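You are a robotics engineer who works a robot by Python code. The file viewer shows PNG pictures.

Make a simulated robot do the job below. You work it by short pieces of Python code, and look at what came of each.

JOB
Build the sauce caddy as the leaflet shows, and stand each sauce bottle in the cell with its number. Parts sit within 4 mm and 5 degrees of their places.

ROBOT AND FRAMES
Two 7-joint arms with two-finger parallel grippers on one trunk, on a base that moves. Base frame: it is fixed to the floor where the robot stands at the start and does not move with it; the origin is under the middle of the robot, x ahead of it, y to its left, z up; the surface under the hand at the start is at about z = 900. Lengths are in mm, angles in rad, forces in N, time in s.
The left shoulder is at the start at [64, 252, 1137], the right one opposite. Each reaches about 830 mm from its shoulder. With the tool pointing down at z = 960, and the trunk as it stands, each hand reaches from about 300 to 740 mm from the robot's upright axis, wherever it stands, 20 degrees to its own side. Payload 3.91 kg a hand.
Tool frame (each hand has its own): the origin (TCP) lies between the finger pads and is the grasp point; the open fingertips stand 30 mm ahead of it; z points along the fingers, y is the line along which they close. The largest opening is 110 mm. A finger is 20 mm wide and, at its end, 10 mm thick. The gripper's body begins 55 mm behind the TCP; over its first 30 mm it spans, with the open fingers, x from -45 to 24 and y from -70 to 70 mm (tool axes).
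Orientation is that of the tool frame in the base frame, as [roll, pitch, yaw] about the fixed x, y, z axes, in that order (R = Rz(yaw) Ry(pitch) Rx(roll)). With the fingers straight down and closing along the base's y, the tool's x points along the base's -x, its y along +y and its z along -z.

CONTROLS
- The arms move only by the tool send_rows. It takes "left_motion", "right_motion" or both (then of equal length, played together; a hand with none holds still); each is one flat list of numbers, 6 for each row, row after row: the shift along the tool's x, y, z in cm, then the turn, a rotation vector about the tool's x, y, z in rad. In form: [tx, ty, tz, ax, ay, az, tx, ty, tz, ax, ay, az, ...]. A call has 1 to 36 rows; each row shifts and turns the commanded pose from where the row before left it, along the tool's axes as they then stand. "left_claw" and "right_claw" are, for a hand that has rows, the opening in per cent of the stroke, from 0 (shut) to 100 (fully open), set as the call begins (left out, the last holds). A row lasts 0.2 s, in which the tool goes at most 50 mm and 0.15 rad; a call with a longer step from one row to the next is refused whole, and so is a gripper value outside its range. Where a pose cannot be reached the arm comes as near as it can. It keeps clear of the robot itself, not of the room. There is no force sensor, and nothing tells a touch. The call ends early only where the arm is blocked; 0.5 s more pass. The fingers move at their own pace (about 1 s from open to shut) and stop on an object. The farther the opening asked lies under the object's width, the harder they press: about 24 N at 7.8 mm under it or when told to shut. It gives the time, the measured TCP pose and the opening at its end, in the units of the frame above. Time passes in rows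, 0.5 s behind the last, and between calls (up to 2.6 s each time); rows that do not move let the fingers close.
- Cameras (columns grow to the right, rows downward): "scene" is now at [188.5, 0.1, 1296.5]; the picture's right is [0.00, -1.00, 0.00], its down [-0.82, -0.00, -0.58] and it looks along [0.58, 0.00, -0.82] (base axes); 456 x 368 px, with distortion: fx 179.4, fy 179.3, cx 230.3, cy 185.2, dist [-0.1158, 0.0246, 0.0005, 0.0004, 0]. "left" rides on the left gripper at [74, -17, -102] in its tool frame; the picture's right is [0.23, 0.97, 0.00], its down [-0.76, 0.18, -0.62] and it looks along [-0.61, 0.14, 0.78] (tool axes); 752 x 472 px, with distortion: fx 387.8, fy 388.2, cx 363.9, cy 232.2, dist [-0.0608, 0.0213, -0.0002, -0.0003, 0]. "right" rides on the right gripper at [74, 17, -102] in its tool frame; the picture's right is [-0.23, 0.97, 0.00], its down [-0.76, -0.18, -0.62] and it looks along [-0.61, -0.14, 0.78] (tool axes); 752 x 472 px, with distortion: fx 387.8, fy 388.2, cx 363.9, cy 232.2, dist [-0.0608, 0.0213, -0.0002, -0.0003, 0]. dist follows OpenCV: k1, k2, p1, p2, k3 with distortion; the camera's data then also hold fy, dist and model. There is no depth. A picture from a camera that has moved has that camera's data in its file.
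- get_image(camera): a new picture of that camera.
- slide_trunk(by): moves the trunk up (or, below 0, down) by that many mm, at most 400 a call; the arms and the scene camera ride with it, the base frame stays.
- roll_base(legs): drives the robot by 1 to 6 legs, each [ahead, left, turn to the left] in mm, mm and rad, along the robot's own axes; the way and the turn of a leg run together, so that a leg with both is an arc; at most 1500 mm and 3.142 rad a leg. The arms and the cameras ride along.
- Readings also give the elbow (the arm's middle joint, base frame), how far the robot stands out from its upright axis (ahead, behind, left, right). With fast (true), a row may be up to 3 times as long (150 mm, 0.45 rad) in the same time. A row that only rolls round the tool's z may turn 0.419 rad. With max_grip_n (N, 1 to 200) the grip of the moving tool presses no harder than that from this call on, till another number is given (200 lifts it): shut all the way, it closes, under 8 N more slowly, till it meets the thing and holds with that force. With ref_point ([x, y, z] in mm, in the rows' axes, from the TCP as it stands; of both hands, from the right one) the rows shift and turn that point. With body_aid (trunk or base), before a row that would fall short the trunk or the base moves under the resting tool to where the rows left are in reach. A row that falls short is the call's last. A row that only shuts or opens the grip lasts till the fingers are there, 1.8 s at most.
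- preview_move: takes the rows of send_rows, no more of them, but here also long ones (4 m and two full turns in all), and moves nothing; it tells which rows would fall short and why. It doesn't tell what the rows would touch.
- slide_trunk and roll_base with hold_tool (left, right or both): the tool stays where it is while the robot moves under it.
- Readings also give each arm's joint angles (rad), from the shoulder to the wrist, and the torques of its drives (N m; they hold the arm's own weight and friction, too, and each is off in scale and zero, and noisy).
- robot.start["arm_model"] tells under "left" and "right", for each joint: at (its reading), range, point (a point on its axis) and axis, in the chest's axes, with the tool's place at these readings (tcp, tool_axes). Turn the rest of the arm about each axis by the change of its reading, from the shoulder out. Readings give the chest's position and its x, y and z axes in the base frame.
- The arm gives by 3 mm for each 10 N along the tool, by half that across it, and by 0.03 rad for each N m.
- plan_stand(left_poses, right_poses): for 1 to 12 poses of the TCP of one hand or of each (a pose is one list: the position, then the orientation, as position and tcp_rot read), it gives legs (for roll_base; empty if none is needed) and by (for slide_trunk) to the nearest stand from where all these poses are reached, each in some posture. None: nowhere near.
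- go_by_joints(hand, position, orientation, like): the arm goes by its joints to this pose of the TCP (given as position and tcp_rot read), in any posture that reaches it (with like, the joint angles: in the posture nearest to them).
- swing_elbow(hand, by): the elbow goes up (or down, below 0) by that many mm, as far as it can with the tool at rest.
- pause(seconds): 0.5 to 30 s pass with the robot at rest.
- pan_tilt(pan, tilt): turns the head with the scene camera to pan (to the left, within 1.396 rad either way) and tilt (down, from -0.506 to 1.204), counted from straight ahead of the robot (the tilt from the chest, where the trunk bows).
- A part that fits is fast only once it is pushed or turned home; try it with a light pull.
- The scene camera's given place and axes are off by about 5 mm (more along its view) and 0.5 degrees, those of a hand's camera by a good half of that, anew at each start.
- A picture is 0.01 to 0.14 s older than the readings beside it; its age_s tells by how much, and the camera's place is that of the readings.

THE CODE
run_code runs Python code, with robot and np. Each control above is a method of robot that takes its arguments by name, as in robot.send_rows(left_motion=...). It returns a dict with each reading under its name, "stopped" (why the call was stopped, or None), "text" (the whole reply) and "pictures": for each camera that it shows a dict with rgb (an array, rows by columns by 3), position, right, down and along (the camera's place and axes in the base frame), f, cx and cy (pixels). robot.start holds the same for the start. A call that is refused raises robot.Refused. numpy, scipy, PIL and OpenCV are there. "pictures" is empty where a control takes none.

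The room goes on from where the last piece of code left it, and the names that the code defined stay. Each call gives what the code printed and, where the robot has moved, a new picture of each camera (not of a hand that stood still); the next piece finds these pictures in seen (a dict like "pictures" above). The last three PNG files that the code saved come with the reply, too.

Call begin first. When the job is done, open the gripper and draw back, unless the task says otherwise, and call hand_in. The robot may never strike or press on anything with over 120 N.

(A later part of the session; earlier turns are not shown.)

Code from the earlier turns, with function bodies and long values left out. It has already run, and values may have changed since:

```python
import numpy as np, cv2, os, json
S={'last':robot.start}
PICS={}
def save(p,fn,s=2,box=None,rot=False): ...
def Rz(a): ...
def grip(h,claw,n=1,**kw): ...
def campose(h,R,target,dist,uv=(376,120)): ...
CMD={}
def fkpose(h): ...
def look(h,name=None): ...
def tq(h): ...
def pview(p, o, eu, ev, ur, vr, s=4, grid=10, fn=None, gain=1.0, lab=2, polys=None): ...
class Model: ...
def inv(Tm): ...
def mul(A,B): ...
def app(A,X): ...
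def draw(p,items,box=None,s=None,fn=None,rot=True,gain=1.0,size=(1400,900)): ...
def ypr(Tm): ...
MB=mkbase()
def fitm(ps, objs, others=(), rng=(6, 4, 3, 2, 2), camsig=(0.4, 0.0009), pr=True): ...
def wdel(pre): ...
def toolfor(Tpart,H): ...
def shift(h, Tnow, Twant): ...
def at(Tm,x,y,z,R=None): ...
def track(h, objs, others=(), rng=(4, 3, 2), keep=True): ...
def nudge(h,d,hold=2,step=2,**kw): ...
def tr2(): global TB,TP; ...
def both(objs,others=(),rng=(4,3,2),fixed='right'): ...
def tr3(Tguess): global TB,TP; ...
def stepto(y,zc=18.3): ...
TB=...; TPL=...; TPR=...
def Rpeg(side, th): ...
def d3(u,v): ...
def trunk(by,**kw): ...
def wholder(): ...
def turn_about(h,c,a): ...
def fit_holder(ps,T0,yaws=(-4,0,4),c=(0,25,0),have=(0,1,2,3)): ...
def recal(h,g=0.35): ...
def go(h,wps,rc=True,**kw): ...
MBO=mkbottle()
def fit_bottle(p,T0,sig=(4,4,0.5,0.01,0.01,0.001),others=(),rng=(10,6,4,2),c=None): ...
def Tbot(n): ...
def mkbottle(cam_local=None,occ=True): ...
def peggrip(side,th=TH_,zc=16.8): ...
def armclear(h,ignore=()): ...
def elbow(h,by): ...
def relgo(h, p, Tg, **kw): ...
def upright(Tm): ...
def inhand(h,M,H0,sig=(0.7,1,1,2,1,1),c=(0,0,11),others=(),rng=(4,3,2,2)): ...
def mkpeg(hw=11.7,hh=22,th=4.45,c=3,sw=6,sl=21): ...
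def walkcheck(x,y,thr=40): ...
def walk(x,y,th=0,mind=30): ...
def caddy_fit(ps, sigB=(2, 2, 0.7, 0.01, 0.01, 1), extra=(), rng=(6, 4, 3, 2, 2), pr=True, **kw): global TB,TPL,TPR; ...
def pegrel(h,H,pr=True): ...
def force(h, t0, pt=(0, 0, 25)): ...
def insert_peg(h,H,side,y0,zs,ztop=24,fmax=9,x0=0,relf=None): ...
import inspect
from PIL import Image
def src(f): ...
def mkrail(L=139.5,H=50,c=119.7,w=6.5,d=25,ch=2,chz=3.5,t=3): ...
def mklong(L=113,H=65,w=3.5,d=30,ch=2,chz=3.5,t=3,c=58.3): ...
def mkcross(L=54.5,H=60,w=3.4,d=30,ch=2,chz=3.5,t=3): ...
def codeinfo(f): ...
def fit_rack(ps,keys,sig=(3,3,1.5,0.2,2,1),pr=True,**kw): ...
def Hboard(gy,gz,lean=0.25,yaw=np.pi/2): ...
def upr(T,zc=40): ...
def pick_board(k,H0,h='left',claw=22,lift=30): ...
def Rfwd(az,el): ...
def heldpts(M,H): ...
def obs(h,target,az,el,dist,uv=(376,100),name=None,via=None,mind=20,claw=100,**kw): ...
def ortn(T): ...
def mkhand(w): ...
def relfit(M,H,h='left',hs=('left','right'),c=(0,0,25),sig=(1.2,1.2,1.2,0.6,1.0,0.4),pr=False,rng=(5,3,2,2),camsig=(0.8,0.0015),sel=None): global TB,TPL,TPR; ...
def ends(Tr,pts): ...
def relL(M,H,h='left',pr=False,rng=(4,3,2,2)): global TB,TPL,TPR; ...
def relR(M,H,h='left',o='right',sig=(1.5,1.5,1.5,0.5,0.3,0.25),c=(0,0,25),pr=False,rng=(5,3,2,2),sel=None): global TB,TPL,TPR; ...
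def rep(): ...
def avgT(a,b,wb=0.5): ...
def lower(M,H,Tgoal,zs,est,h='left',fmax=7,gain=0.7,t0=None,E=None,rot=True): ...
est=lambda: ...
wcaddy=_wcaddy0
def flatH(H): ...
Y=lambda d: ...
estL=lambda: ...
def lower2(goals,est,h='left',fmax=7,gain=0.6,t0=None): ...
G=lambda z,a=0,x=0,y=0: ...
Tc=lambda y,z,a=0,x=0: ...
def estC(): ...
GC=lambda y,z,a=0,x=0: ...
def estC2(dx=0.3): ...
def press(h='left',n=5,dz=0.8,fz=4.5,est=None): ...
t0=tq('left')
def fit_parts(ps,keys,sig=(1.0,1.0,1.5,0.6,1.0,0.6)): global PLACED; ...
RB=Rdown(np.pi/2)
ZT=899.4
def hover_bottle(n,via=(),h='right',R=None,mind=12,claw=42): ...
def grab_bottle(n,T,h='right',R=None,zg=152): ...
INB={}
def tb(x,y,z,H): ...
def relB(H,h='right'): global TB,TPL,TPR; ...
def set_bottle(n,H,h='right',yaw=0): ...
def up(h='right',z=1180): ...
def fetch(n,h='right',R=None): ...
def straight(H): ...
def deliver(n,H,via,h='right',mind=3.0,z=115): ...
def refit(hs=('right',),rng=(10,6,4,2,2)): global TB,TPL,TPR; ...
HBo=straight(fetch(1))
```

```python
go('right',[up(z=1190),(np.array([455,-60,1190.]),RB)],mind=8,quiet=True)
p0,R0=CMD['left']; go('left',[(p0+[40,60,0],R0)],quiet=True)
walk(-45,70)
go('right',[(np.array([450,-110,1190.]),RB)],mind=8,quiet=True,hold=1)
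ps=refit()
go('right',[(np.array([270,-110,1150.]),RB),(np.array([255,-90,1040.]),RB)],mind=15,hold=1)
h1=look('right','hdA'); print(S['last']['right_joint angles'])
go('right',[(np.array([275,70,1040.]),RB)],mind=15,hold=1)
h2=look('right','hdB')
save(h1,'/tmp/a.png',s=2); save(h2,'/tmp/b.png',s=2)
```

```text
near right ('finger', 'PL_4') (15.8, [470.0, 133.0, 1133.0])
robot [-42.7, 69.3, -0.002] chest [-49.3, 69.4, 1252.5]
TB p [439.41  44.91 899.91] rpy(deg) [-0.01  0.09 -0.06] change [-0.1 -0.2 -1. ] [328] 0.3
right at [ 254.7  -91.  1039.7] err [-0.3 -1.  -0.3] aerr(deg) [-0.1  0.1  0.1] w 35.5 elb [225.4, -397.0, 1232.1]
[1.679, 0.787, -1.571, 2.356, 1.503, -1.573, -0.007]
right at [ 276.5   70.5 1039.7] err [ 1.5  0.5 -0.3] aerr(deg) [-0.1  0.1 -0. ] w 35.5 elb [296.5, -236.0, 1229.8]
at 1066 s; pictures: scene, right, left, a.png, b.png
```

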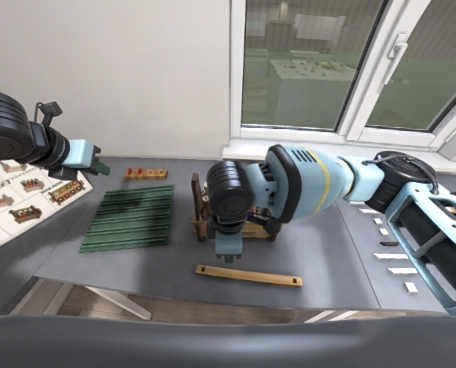

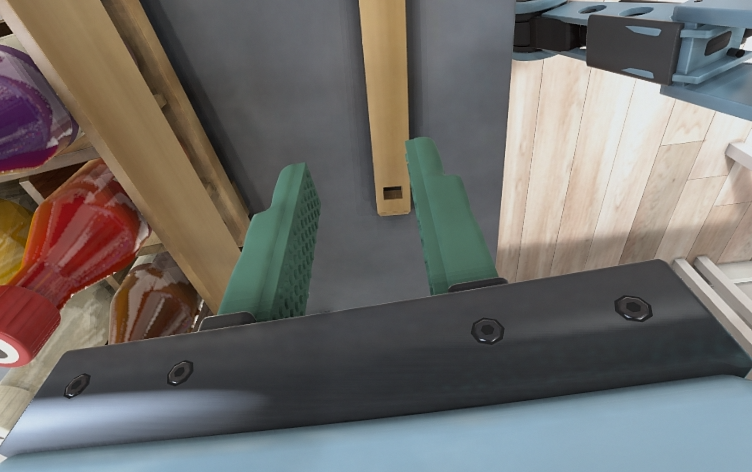

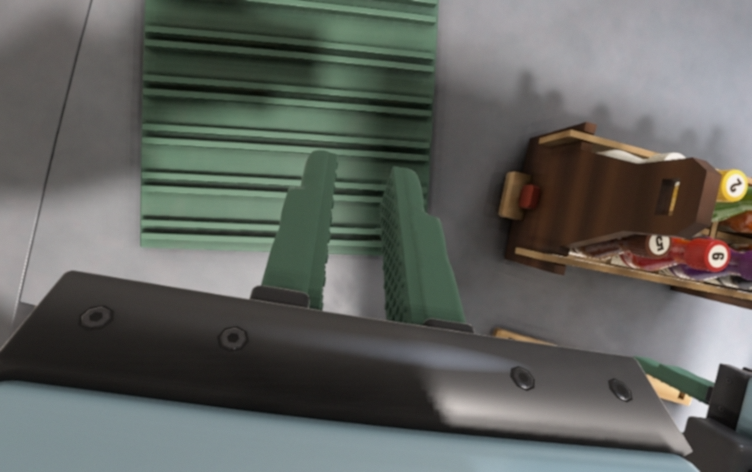

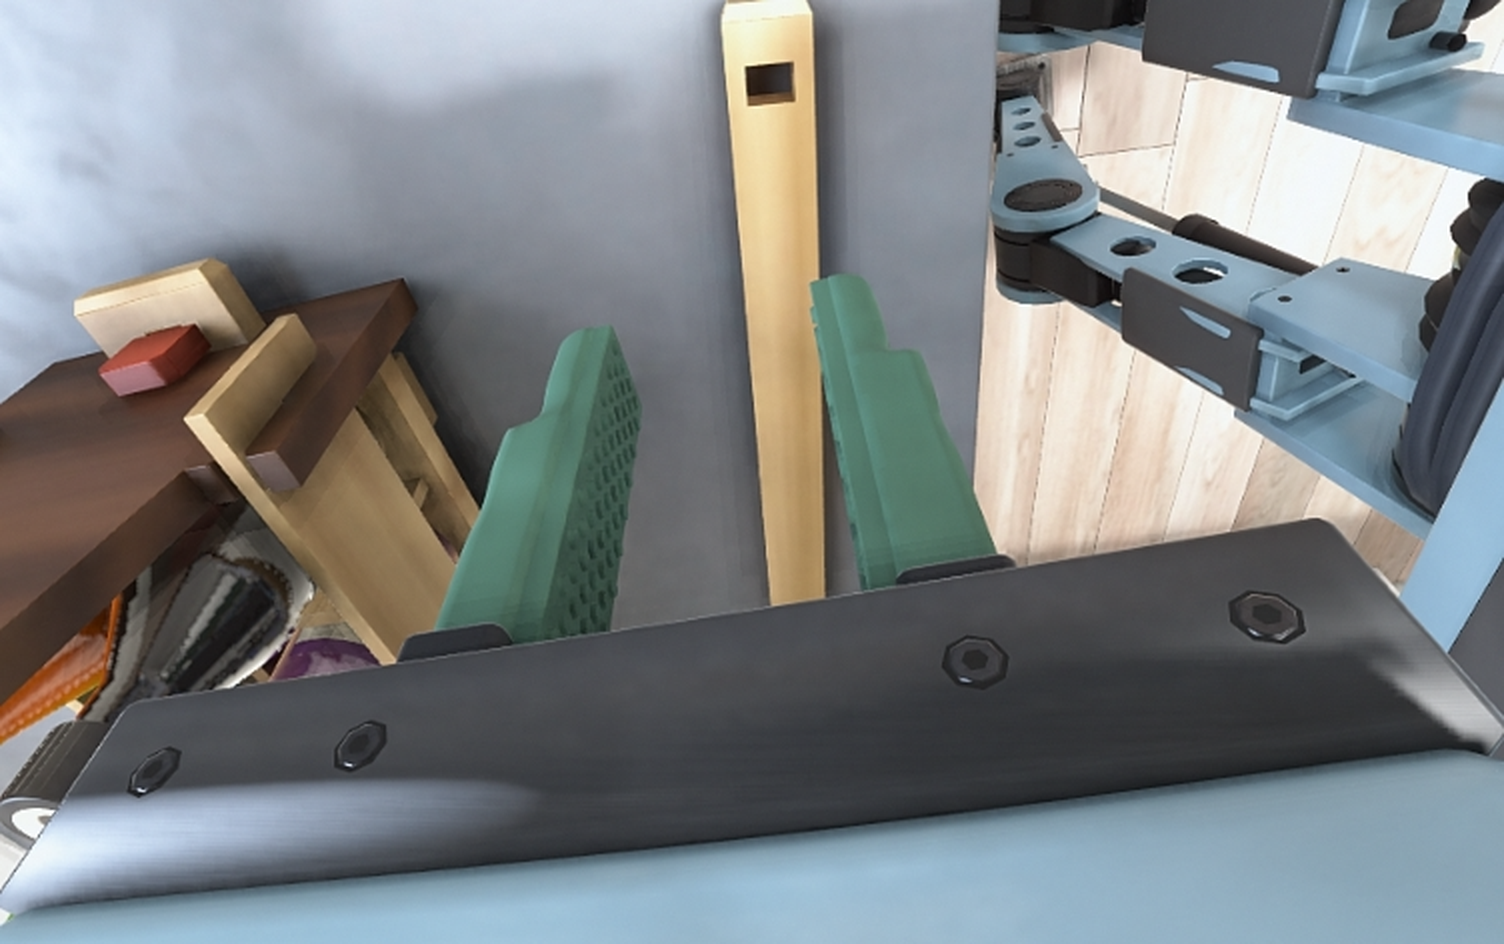

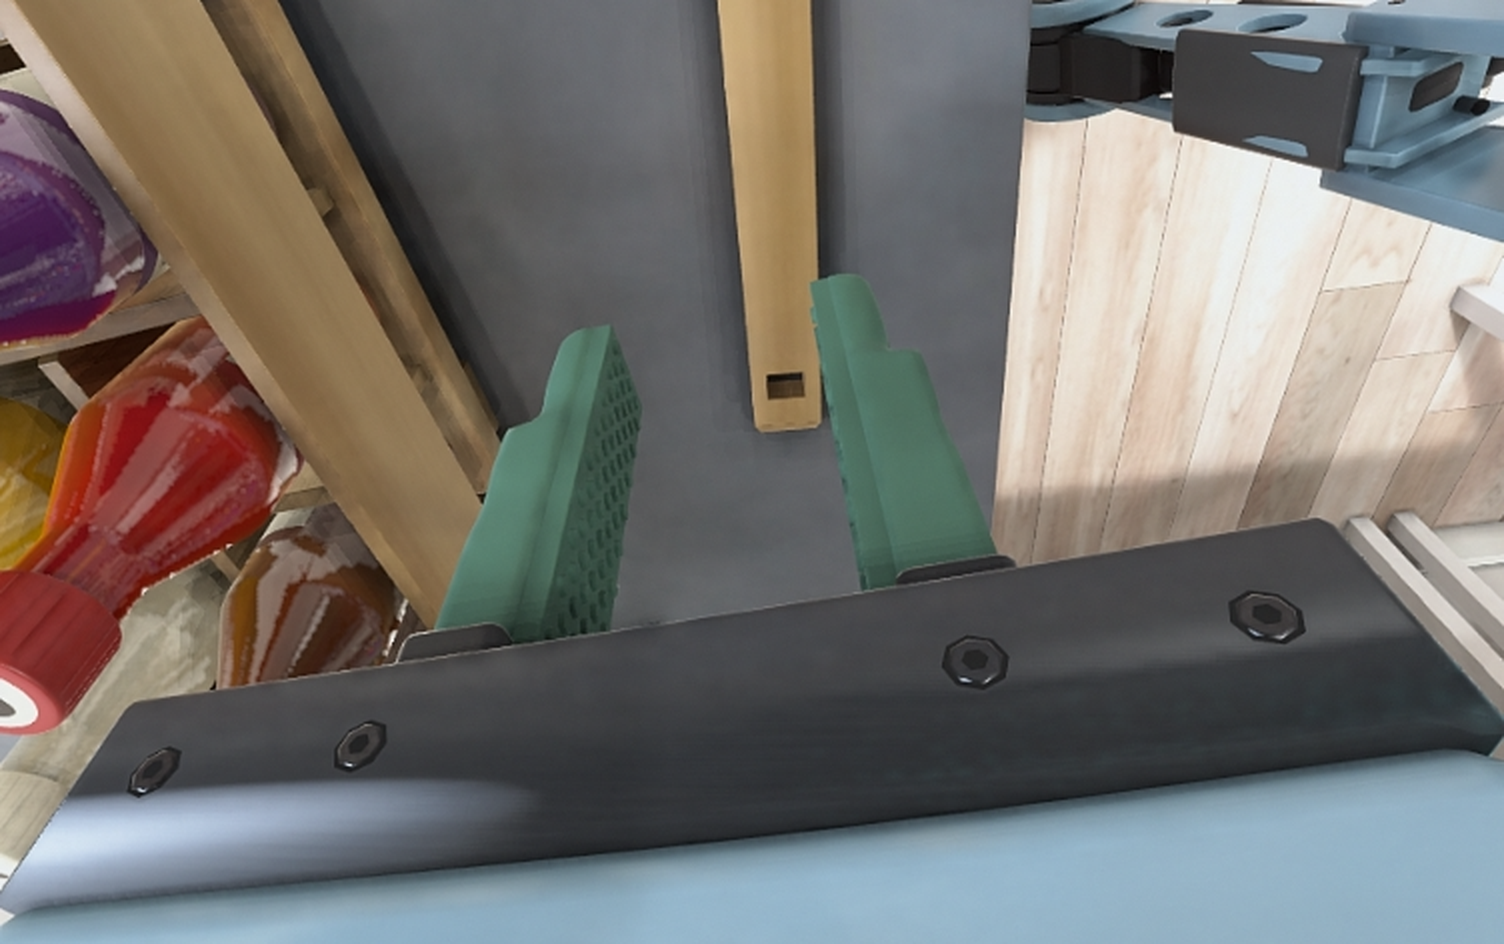

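```python
go('right',[(np.array([272,150,985.]),RB)],mind=10,hold=1,quiet=True)
h3=look('right','hdC')
go('right',[(np.array([255,-60,1020.]),RB),(np.array([242,-135,985.]),RB)],mind=10,hold=1,quiet=True)
h4=look('right','hdD')
def mkhandle(L=153,W=12,T=12,c=4,cw=2,ct=2,hy=131.5,hl=5.2,hw=6.5):
    M=Model()
    P=lambda *a:np.array(a,float)
    Lb=L-c
    for z in (0,T):
        loops=[np.array([(-W,-Lb,z),(W,-Lb,z),(W,Lb,z),(-W,Lb,z)],float)]
        for s in (1,-1): loops.append(np.array([(-hw,s*hy-hl,z),(hw,s*hy-hl,z),(hw,s*hy+hl,z),(-hw,s*hy+hl,z)],float))
        M.F.append(loops) if False else None
    return M
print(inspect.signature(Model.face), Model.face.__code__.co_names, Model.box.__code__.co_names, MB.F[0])
Th=(np.array([254,16,ZT]),Rz(-0.12))
o=Th[0]+[0,0,12]
pview(h3,o,Th[1][:,1],-Th[1][:,0],(105,170),(-22,22),s=18,grid=5,fn='/tmp/a.png')
pview(h4,o,Th[1][:,1],-Th[1][:,0],(-170,-105),(-22,22),s=18,grid=5,fn='/tmp/b.png')
```

```text
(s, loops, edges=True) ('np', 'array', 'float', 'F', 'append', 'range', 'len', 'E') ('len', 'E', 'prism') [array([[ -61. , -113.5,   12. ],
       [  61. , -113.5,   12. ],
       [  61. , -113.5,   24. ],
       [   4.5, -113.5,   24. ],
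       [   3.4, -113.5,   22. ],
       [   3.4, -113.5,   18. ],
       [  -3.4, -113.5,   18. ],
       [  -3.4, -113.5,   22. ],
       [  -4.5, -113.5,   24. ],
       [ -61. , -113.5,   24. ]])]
at 1070 s; pictures: scene, right, a.png, b.png
```

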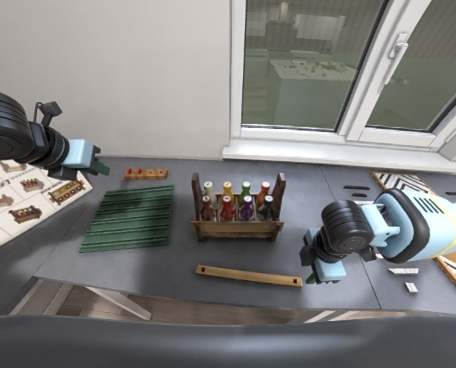

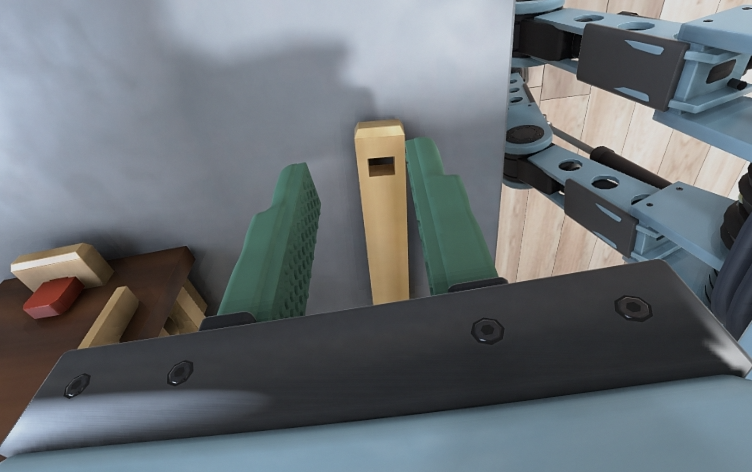

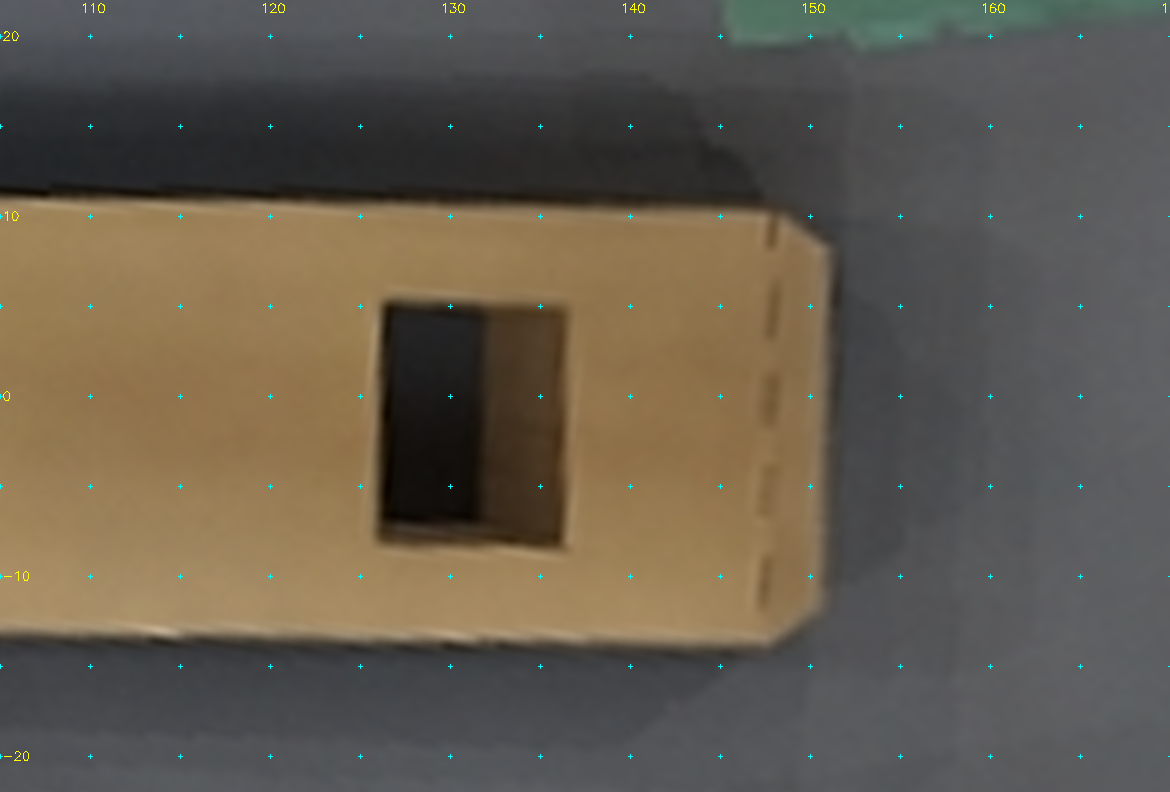

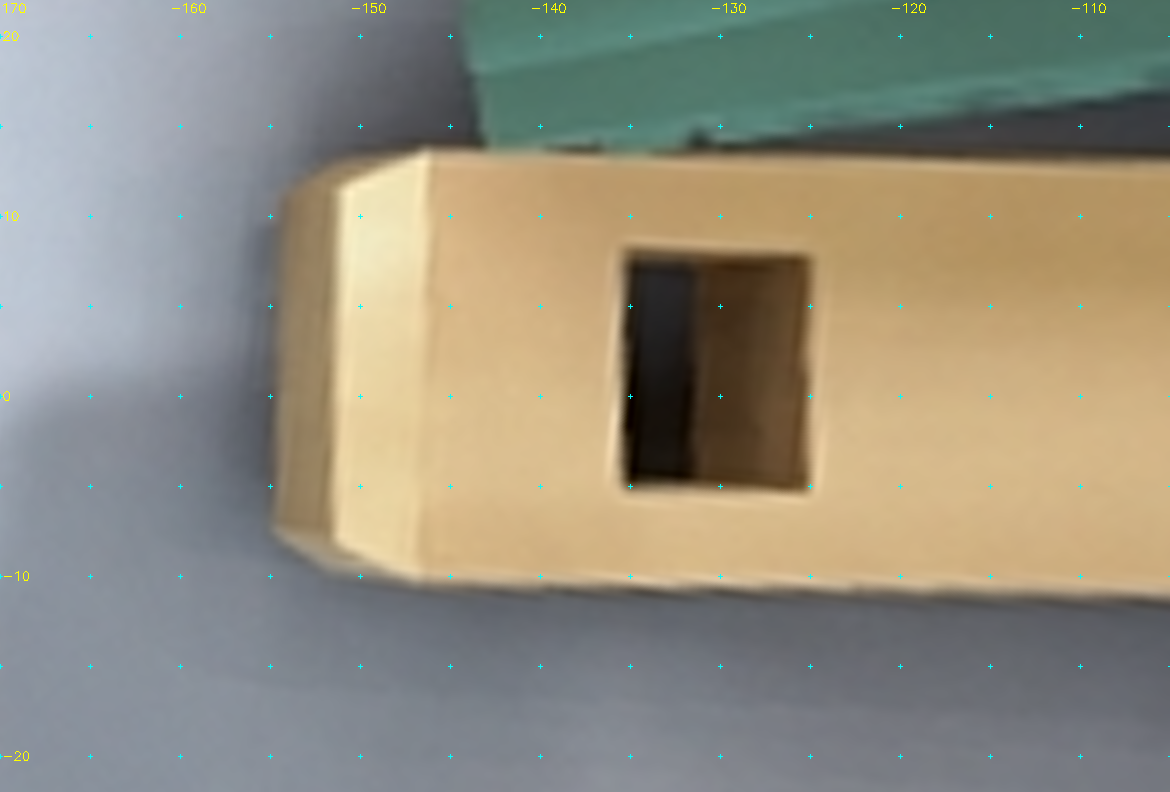

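```python
def mkhandle(hy=131.2,W=12,T=12,c=4,cw=2,hl=5.2,hw=6.6):
    M=Model(); Lb=hy+16.3; L=Lb+c
    holes=[[(-hw,s*hy-hl),(hw,s*hy-hl),(hw,s*hy+hl),(-hw,s*hy+hl)] for s in (1,-1)]
    for z in (0,T):
        M.face([[(-W,-Lb,z),(W,-Lb,z),(W,Lb,z),(-W,Lb,z)]]+[[(u,v,z) for u,v in h] for h in holes])
    for x in (-W,W): M.face([[(x,-Lb,0),(x,Lb,0),(x,Lb,T),(x,-Lb,T)]],edges=False)
    for h in holes:
        for i in range(4):
            a,b=h[i],h[(i+1)%4]; M.face([[(*a,0),(*b,0),(*b,T),(*a,T)]],edges=False)
    for s in (1,-1):
        A=[(-W,s*Lb,0),(W,s*Lb,0),(W,s*Lb,T),(-W,s*Lb,T)]
        B=[(-W+cw,s*L,cw),(W-cw,s*L,cw),(W-cw,s*L,T-cw),(-W+cw,s*L,T-cw)]
        M.face([B])
        for i in range(4):
            j=(i+1)%4; M.face([[A[i],A[j],B[j],B[i]]],edges=False); M.E.append((np.array(A[i],float),np.array(B[i],float)))
        for i in (1,3):
            j=(i+1)%4; M.E.append((np.array(A[i],float),np.array(A[j],float)))
    return M
for hy in (130.6,131.2,131.8):
    MD=mkhandle(hy)
    Th=(np.array([254,16.5,ZT]),Rz(-0.11))
    Th=fitm([h1,h2,h3,h4,PICS['asm3'],PICS['asm2']][:4],[dict(M=MD,T=Th,sig=(3,3,1,0.05,0.05,1))],camsig=(0.5,0.001),pr=False)[0]
    print(hy,ypr(Th),np.round(np.mean(np.abs(np.concatenate(fitm.rs))),3))
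MD=mkhandle(131.2)
Th=fitm([h1,h2,h3,h4],[dict(M=MD,T=Th,sig=(3,3,1,0.05,0.05,1))],camsig=(0.5,0.001))[0]
draw(fitm.ps[3],[(MD,Th)],box=(320,100,440,220),s=7,fn='/tmp/a.png',rot=False)
# whole-handle pictures taken earlier give the hole spacing in one view
for hy in (130.4,130.8,131.2,131.6,132):
    M_=mkhandle(hy); out=[]
    for k in ('asm3','asm2'):
        T_=fitm([PICS[k]],[dict(M=M_,T=Th,sig=(3,3,0.3,0.05,0.05,1))],camsig=(0.1,0.0002),pr=False)[0]; out.append(round(float(np.sqrt(np.mean(np.minimum(np.concatenate(fitm.rs)**2,1)))),3))
    print(hy,out)
```

```text
130.6 p [253.84  16.21 900.31] rpy(deg) [ 0.   -0.   -7.75] 0.134
131.2 p [253.85  16.26 900.29] rpy(deg) [ 0.   -0.   -7.75] 0.139
131.8 p [253.86  16.31 900.29] rpy(deg) [-0.   -0.   -7.75] 0.148
 obj 0 [(0, 112, 0.07), (1, 189, 0.08), (2, 167, 0.09), (3, 79, 0.14)] d [ 0.   -0.09  0.17  0.   -0.   -0.02] sd [0.27 0.32 0.4  0.05 0.05 0.08]
 cams [[0.0, -0.6, -0.0], [0.3, 0.4, 0.2], [0.4, 0.4, -0.2], [-0.7, -0.2, 0.1]]
130.4 [0.19, 0.171]
130.8 [0.199, 0.172]
131.2 [0.223, 0.173]
131.6 [0.223, 0.168]
132 [0.198, 0.168]
at 1070 s; pictures: a.png
```

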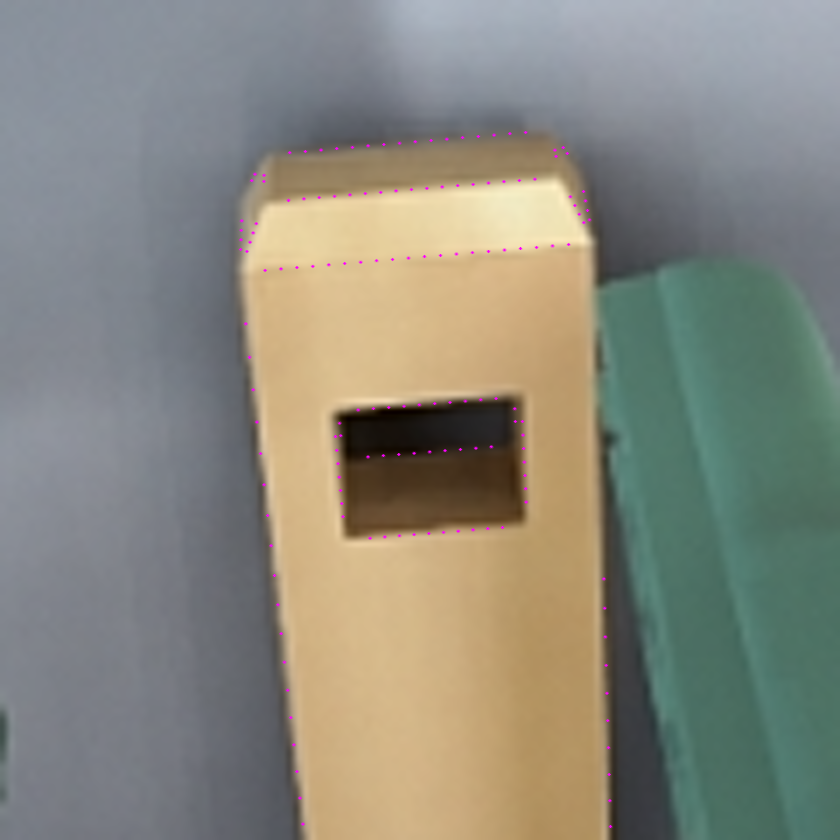

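```python
Th=(np.array([Th[0][0],Th[0][1],ZT+0.3]),Th[1])
HD0=inv((np.array([0,-136.5,31.8]),RB))
Tp=toolfor(Th,HD0)
go('right',[(Tp[0]+[0,0,22],Tp[1])],mind=3,claw=38,hold=1,ignore=['handle'])
p=look('right'); T_=fitm([p],[dict(M=MD,T=Th,sig=(1.5,1.5,1,0.05,0.05,0.3),c=(0,-131,6))],camsig=(0.02,0.0002))[0]
d=app(T_,np.array([[0,-136.5,31.8]]))[0]-p['tool'][0]; print('to go',np.round(d,2))
draw(fitm.ps[0],[(MD,T_)],box=(280,100,460,300),s=4.5,fn='/tmp/a.png',rot=False)
```

```text
near right ('finger', 'table') (23.5, [235.0, -119.0, 954.0])
right at [ 236.8 -120.2  953.4] err [ 1.4 -1.2 -0.1] aerr(deg) [-0.1  0.   0.1] w 41.7 elb [198.1, -420.9, 1192.5]
 obj 0 [(0, 91, 0.15)] d [ 1.08  0.56 -0.35  0.    0.    0.02] sd [0.12 0.27 0.56 0.05 0.05 0.2 ]
 cams [[-0.0, -0.0, 0.0]]
to go [ -0.13   2.06 -21.59]
at 1071 s; pictures: scene, right, a.png
```

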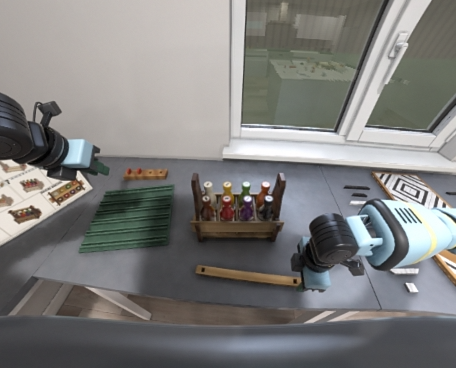

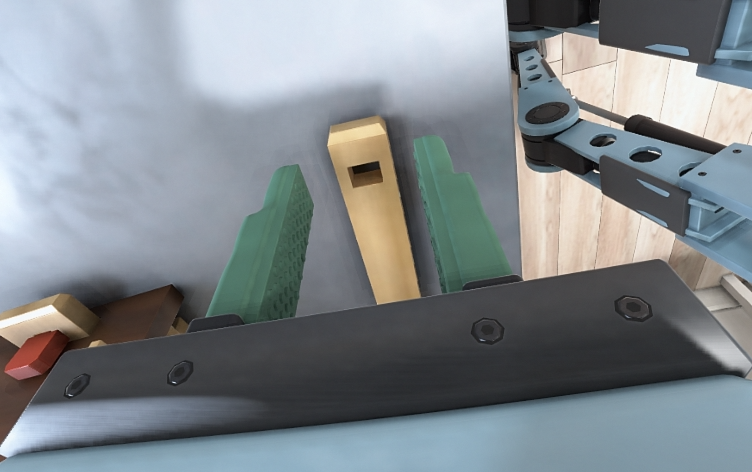

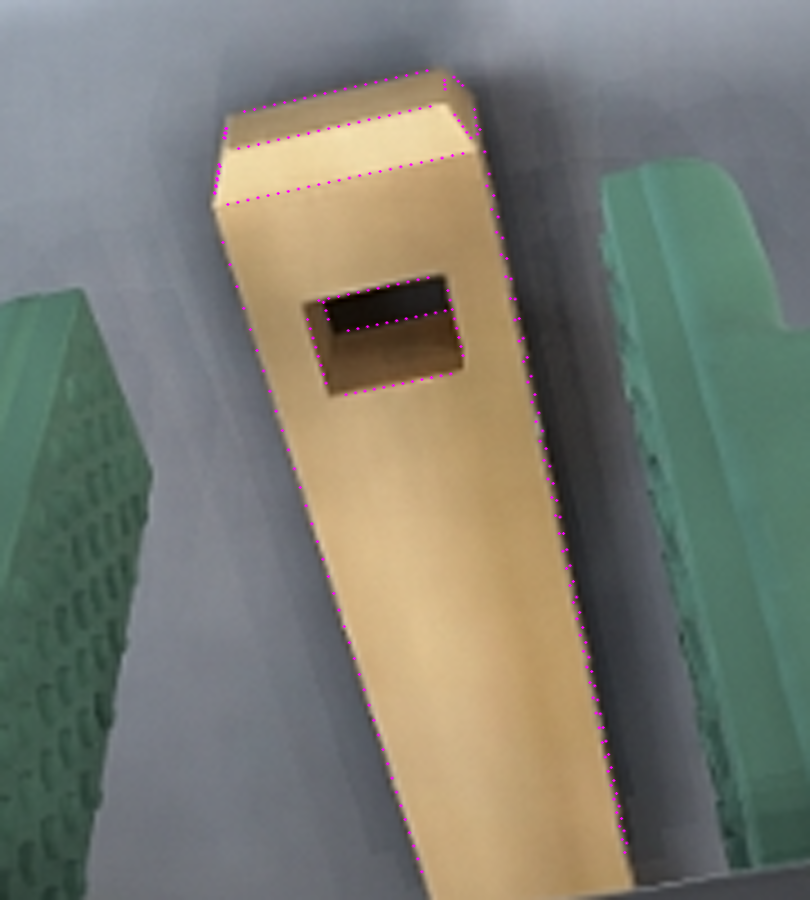

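```python
p0,R0=CMD['left']
pl=obs('left',(272,130,915),-80,25,290,(376,110),via=[((380,400,1170),Rfwd(np.radians(-40),np.radians(45)))])
print(S['last']['left_joint angles'])
nudge('right',d+[0,0,2.5],step=5)
p=look('right'); T_=fitm([p],[dict(M=MD,T=T_,sig=(1.5,1.5,1,0.05,0.05,0.3),c=(0,-131,6))],camsig=(0.02,0.0002),pr=False)[0]
d=app(T_,np.array([[0,-136.5,31.8]]))[0]-p['tool'][0]; print('to go',np.round(d,2))
t0=tq('right'); nudge('right',d*[0.8,0.8,1],step=1); print(force('right',t0),fkpose('right')[0])
p=look('right'); T_=fitm([p],[dict(M=MD,T=T_,sig=(1.5,1.5,1,0.05,0.05,0.3),c=(0,-131,6))],camsig=(0.02,0.0002),pr=False)[0]
HD=ortn(mul(inv(p['tool']),T_)); print(ypr(HD),ypr(HD0))
pl0=look('left'); Tl0=fitm([pl0],[dict(M=MD,T=T_,sig=(2,2,1,0.05,0.05,0.3),c=(0,131,6))],camsig=(0.02,0.0002))[0]
grip('right',0,2)
nudge('right',[0,0,8],step=2,hold=3)
pl1=look('left')
save(pl0,'/tmp/a.png',s=4,box=(280,0,480,200)); save(pl1,'/tmp/b.png',s=4,box=(280,0,480,200))
```

```text
left hand would fall short: row 5, 6, 7, 8, 9, 10, 11 (row 5: joint 7 at its end (1 is at the shoulder); short by 4.0 mm and 0.087 rad; another posture of the arm reaches the last pose; with body_aid the robot looks for a place from which the rows are in reach)
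Traceback (most recent call last):
  File "code191", line 2, in <module>
    pl=obs('left',(272,130,915),-80,25,290,(376,110),via=[((380,400,1170),Rfwd(np.radians(-40),np.radians(45)))])
  File "code127", line 3, in obs
    go(h,(via or [])+[(t,R)],mind=mind,claw=claw,hold=1,**kw)
    ~~^^^^^^^^^^^^^^^^^^^^^^^^^^^^^^^^^^^^^^^^^^^^^^^^^^^^^^^
  File "code89", line 7, in go
    r=_go(h,wps,**kw)
  File "code58", line 62, in go
    if not prev(h,W,False): prev(h,W);raise RuntimeError('not in reach')
                                      ^^^^^^^^^^^^^^^^^^^^^^^^^^^^^^^^^^
RuntimeError: not in reach
at 1071 s; pictures: scene
```

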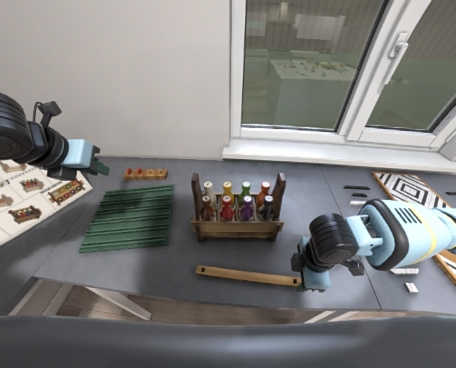

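```python
def Rund(az,el): return Rfwd(np.radians(az),np.radians(el))@Rz(np.pi)
def obsu(h,target,az,el,dist,uv=(376,150),name=None,via=None,mind=20,claw=100,**kw):
    R=Rund(az,el); t=campose(h,R,np.array(target,float),dist,uv)
    go(h,(via or [])+[(t,R)],mind=mind,claw=claw,hold=1,**kw)
    return look(h,name)
pl=obsu('left',(272,140,910),-100,55,270,(376,140),via=[((380,400,1150),Rund(-90,70))])
print(S['last']['left_joint angles'])
```

```text
left at [ 271.4  249.6 1007.6] err [-1.4 -0.5 -0.2] aerr(deg) [ 0.2 -0.1  0. ] w 110.0 elb [144.5, 604.3, 1272.2]
[1.993, 1.1, -2.147, 2.25, 1.908, -0.759, -0.874]
at 1077 s; pictures: scene, left
```

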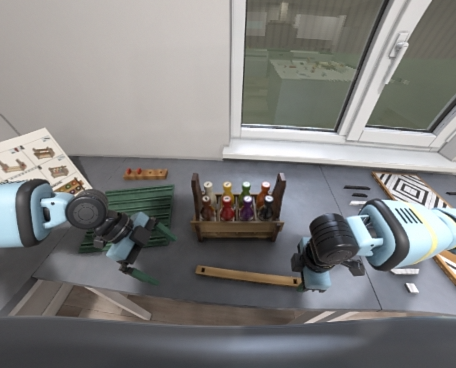

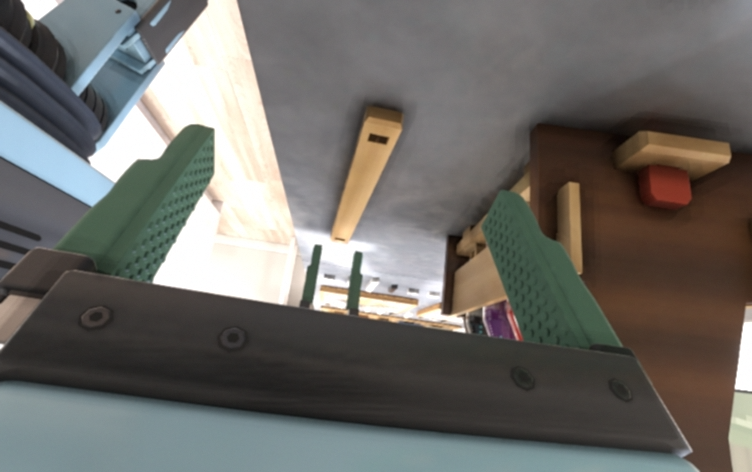

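```python
nudge('right',d+[0,0,2.5],step=5)
p=look('right'); T_=fitm([p],[dict(M=MD,T=T_,sig=(1.5,1.5,1,0.05,0.05,0.3),c=(0,-131,6))],camsig=(0.02,0.0002),pr=False)[0]
d=app(T_,np.array([[0,-136.5,31.8]]))[0]-p['tool'][0]; print('to go',np.round(d,2))
t0=tq('right'); nudge('right',d*[0.8,0.8,1],step=1); print(force('right',t0),fkpose('right')[0])
p=look('right'); T_=fitm([p],[dict(M=MD,T=T_,sig=(1.5,1.5,1,0.05,0.05,0.3),c=(0,-131,6))],camsig=(0.02,0.0002),pr=False)[0]
HD=ortn(mul(inv(p['tool']),T_)); print(ypr(HD),ypr(HD0))
pl0=look('left'); Tl0=fitm([pl0],[dict(M=MD,T=T_,sig=(2,2,1,0.05,0.05,0.3),c=(0,131,6))],camsig=(0.02,0.0002))[0]
grip('right',0,2)
nudge('right',[0,0,8],step=2,hold=3)
pl1=look('left')
save(pl0,'/tmp/a.png',s=4,box=(280,80,480,300)); save(pl1,'/tmp/b.png',s=4,box=(280,80,480,300))
```

```text
to go [-0.17 -1.21 -3.13]
[ 0.2 -0.1  1.6] [ 234.80198541 -117.71680281  931.46492438]
p [-136.14   -1.19   30.91] rpy(deg) [-179.83    0.04  -89.93] p [-136.5    0.    31.8] rpy(deg) [180.   0. -90.]
 obj 0 [(0, 55, 0.19)] d [ 1.1  -1.47  0.51  0.    0.   -0.05] sd [0.37 1.2  0.79 0.05 0.05 0.21]
 cams [[-0.0, 0.0, -0.0]]
right w 23.7
at 1083 s; pictures: scene, right, a.png, b.png
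```

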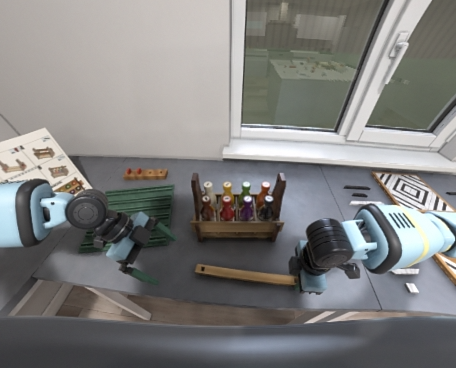

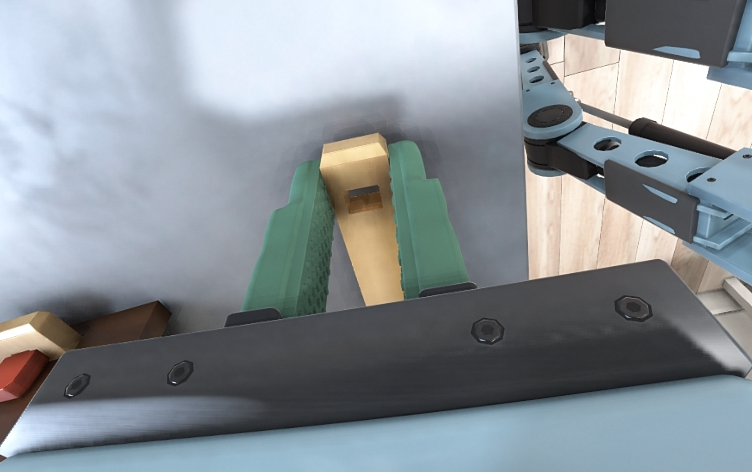

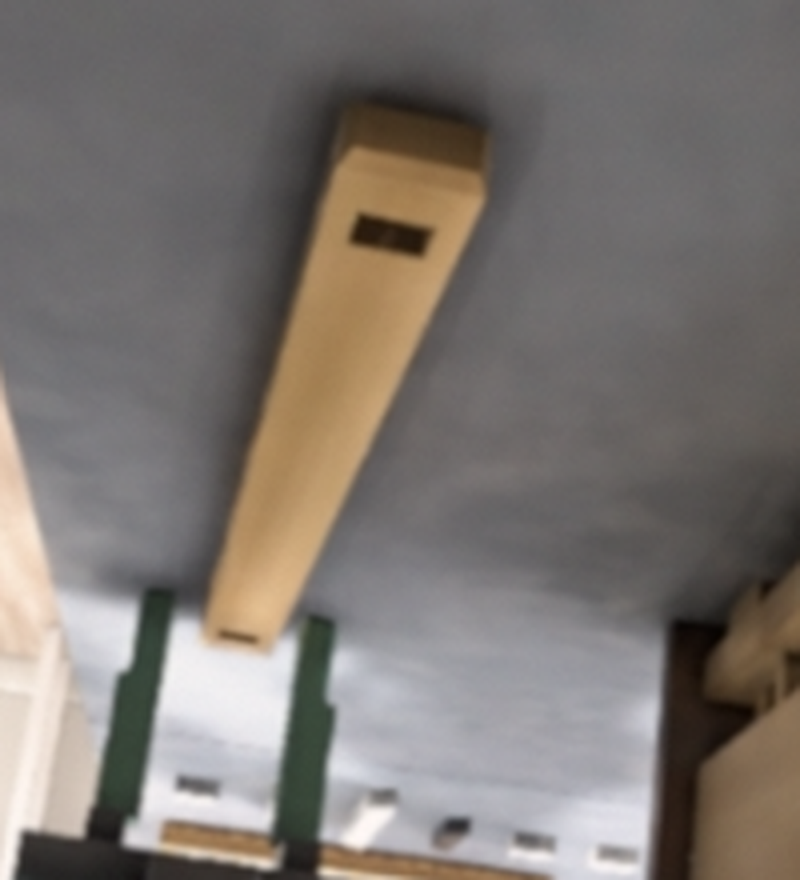

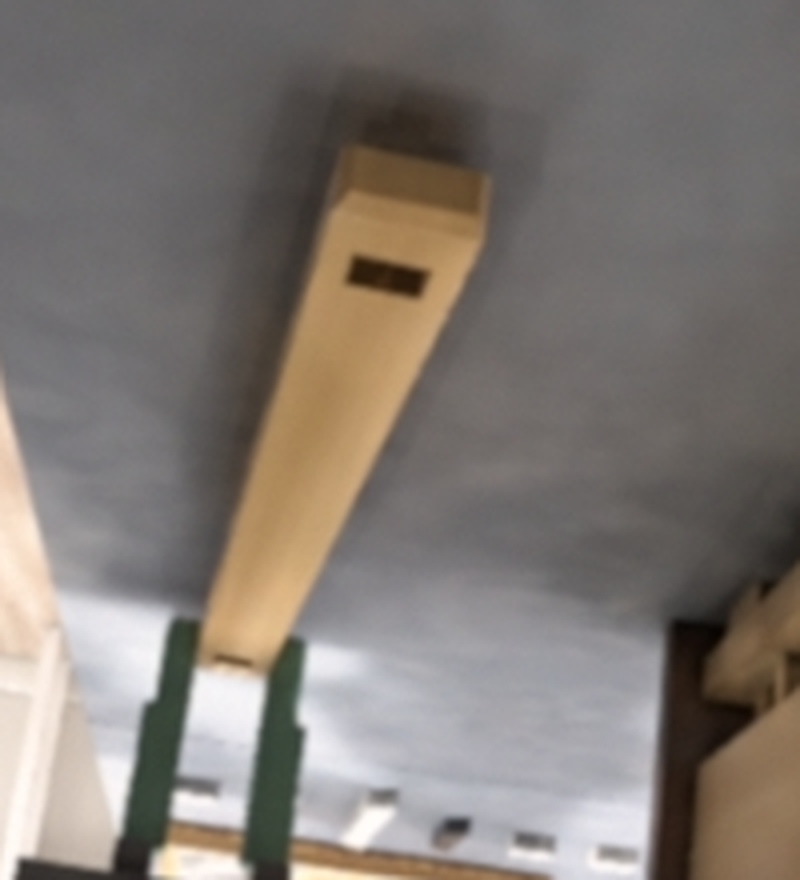

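```python
def flatD(H):
    t,R=H; s=np.sign(R[1,0]); x=np.array([0,s,0.]); z=R[:,2].copy(); z[1]=0; z/=np.linalg.norm(z); y=np.cross(z,x)
    return (np.array([t[0],0,t[2]]),np.c_[x,y,z])
HD=flatD(HD); wdel('handle')
def tipL(name=None):
    p=look('left'); Tw=ortn(mul(fkpose('right'),HD))
    T=fitm([p],[dict(M=MD,T=Tw,sig=(1.5,0.7,1.5,1.0,0.1,0.7),c=(0,-136,6))],camsig=(0.02,0.0002),rng=(8,5,3,2),pr=False)[0]
    print('tip seen',np.round(app(T,np.array([[0,151.5,6.]]))[0],2),'tip by arm',np.round(app(Tw,np.array([[0,151.5,6.]]))[0],2))
    return T
print('on the table',np.round(app(Tl0,np.array([[0,151.5,6.]]))[0],2))
tipL()
S['last']=robot.pause(seconds=3) if False else S['last']
nudge('right',[0,0,0],hold=15)
tipL()
H2=inhand('right',MD,HD,sig=(0.3,1,1,0.5,0.1,0.2),c=(0,-136,6))[0]; print(ypr(H2),ypr(HD))
```

```text
on the table [275.02 165.31 906.19]
tip seen [275.38 167.2  915.1 ] tip by arm [273.96 167.39 914.65]
tip seen [275.29 166.78 914.61] tip by arm [273.32 167.07 913.71]
inhand n 86 0.18 vs guess pt [   0.08 -136.05    5.98] rot(deg) [ 0.08  0.   -0.05]
p [-136.1    -0.19   30.73] rpy(deg) [-179.76   -0.    -89.95] p [-136.14    0.     30.91] rpy(deg) [-179.84    0.    -90.  ]
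at 1086 s; pictures: scene
```

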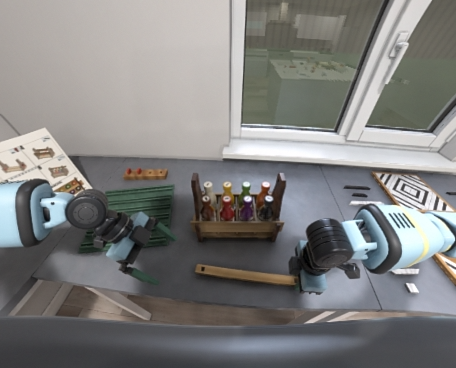

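```python
DP=np.array([[x,y,z] for x in (-12,12) for z in (0,12) for y in np.linspace(-151,151,40)],float)
hp=app(HD,DP)
TD=lambda ytip,x=0,z=191: at(TB,x,ytip-151.5,z)
p0,R0=CMD['right']
go('right',[(p0+[0,0,60],R0),toolfor(TD(-100,-170,150),HD),toolfor(TD(-175,-150,191),HD),toolfor(TD(-175,0,191),HD),toolfor(TD(-151),HD)],held=hp,mind=6,step=15,hold=1)
print(S['last']['right_joint angles'])
p0,R0=CMD['left']
v1=obsu('left',at(TB,0,-150,197)[0],-90,88,220,(376,130),'hv1',via=[(p0+[0,0,170],R0),((400,150,1195),Rund(-90,80))])
print(S['last']['left_joint angles'])
```

```text
near right ('held', 'table') (19.8, [236.0, -118.0, 951.0])
  near right ('finger', 'table') (21.1, [236.0, -118.0, 951.0])
right at [ 437.1 -394.  1121.2] err [-2.2 -0.4 -1.1] aerr(deg) [ 0.1 -0.2 -0.2] w 23.7 elb [142.6, -467.2, 1265.7]
[1.815, 1.11, -1.487, 1.454, 1.585, -1.719, -1.225]
left hand would fall short: row 14 (row 14: the arm would meet the robot's body; short by 40.0 mm and 0.017 rad; no clear posture reaches the last pose from here; it does with the base 100.0 mm ahead and 0.0 to the left; it does with the tool turned by [-0.192, -0.192, 0.0] rad about the base axes; with body_aid the robot looks for a place from which the rows are in reach)
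Traceback (most recent call last):
  File "code195", line 8, in <module>
    v1=obsu('left',at(TB,0,-150,197)[0],-90,88,220,(376,130),'hv1',via=[(p0+[0,0,170],R0),((400,150,1195),Rund(-90,80))])
  File "code192", line 4, in obsu
    go(h,(via or [])+[(t,R)],mind=mind,claw=claw,hold=1,**kw)
    ~~^^^^^^^^^^^^^^^^^^^^^^^^^^^^^^^^^^^^^^^^^^^^^^^^^^^^^^^
  File "code89", line 7, in go
    r=_go(h,wps,**kw)
  File "code58", line 62, in go
    if not prev(h,W,False): prev(h,W);raise RuntimeError('not in reach')
                                      ^^^^^^^^^^^^^^^^^^^^^^^^^^^^^^^^^^
RuntimeError: not in reach
at 1095 s; pictures: scene, right
```

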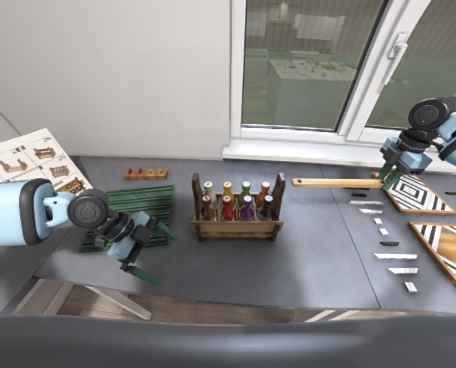

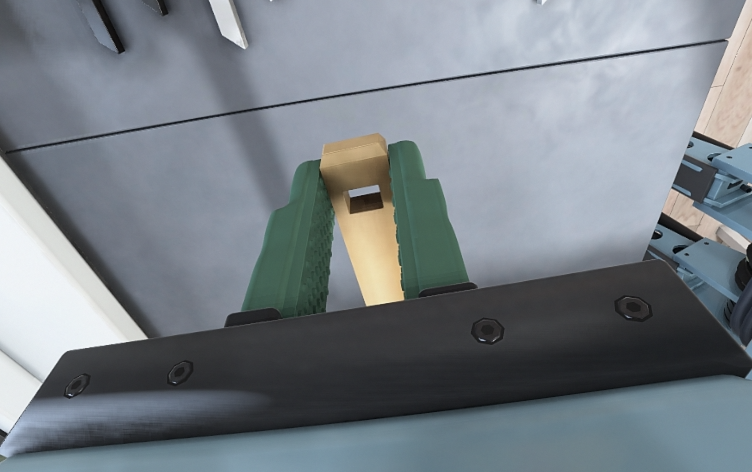

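```python
p0,R0=CMD['left']
v1=obsu('left',at(TB,0,-150,197)[0],-90,72,230,(376,110),'hv1',via=[(p0+[0,0,170],R0),((400,150,1195),Rund(-90,70))])
print(S['last']['left_joint angles'])
TIP=np.array([[0,151.5,6.]])
def hfit(ps,sig=(1.5,1.5,1.5,0.6,0.3,0.6),pr=False,camsig=(0.5,0.001),rng=(6,4,3,2),store=False):
    global TB,TPL,TPR
    keep=(TB,TPL,TPR)
    tool=ortn(fkpose('right')); Tw=ortn(mul(tool,HD))
    oth=[(MBO,mul(TB,T)) for T in INB.values()]+[(mkhand(24),tool)]
    r=caddy_fit(ps,extra=[dict(M=MD,T=Tw,sig=sig,c=(0,-136,6))],others=oth,rng=rng,pr=pr,camsig=camsig)
    hfit.TB=ortn(TB); hfit.T=ortn(r[0]); hfit.ps=fitm.ps; hfit.oth=oth
    TB,TPL,TPR=keep; wcaddy()
    Tr=mul(inv(hfit.TB),hfit.T); Tk=mul(inv(TB),Tw)
    hfit.seen=app(Tr,TIP)[0]; hfit.arm=app(Tk,TIP)[0]
    print('tip seen',np.round(hfit.seen,2),'by arm',np.round(hfit.arm,2),'diff',np.round(hfit.seen-hfit.arm,2),'| back end',np.round(app(Tr,-TIP*[1,1,-1])[0],1))
    return Tr
Tr=hfit([v1],pr=True)
draw(hfit.ps[0],[(caddy_fit.M,hfit.TB),(MD,hfit.T)]+hfit.oth,box=(250,0,520,260),s=3.5,fn='/tmp/a.png',rot=False)
```

```text
left at [ 429.6  -66.3 1203.8] err [-0.5  2.2  0.1] aerr(deg) [-0.3  0.  -0.2] w 110.0 elb [269.5, 257.0, 1383.8]
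[2.21, -0.106, -1.857, 1.08, 2.278, -1.232, -0.497]
 obj 0 [(0, 127, 0.46)] d [ 0.32  0.12 -0.19 -0.   -0.    0.31] sd [0.83 0.65 0.58 0.01 0.01 0.61]
 obj 1 [(0, 78, 0.31)] d [ 1.33 -0.24  0.15 -0.02  0.   -0.42] sd [0.75 1.11 1.24 0.47 0.3  0.23]
 cams [[-0.2, 0.0, 0.1]]
tip seen [  -0.2  -153.07  196.93] by arm [  -1.94 -152.7   196.66] diff [ 1.74 -0.36  0.28] | back end [  -2.9 -456.1  196.8]
at 1100 s; pictures: scene, left, a.png
```

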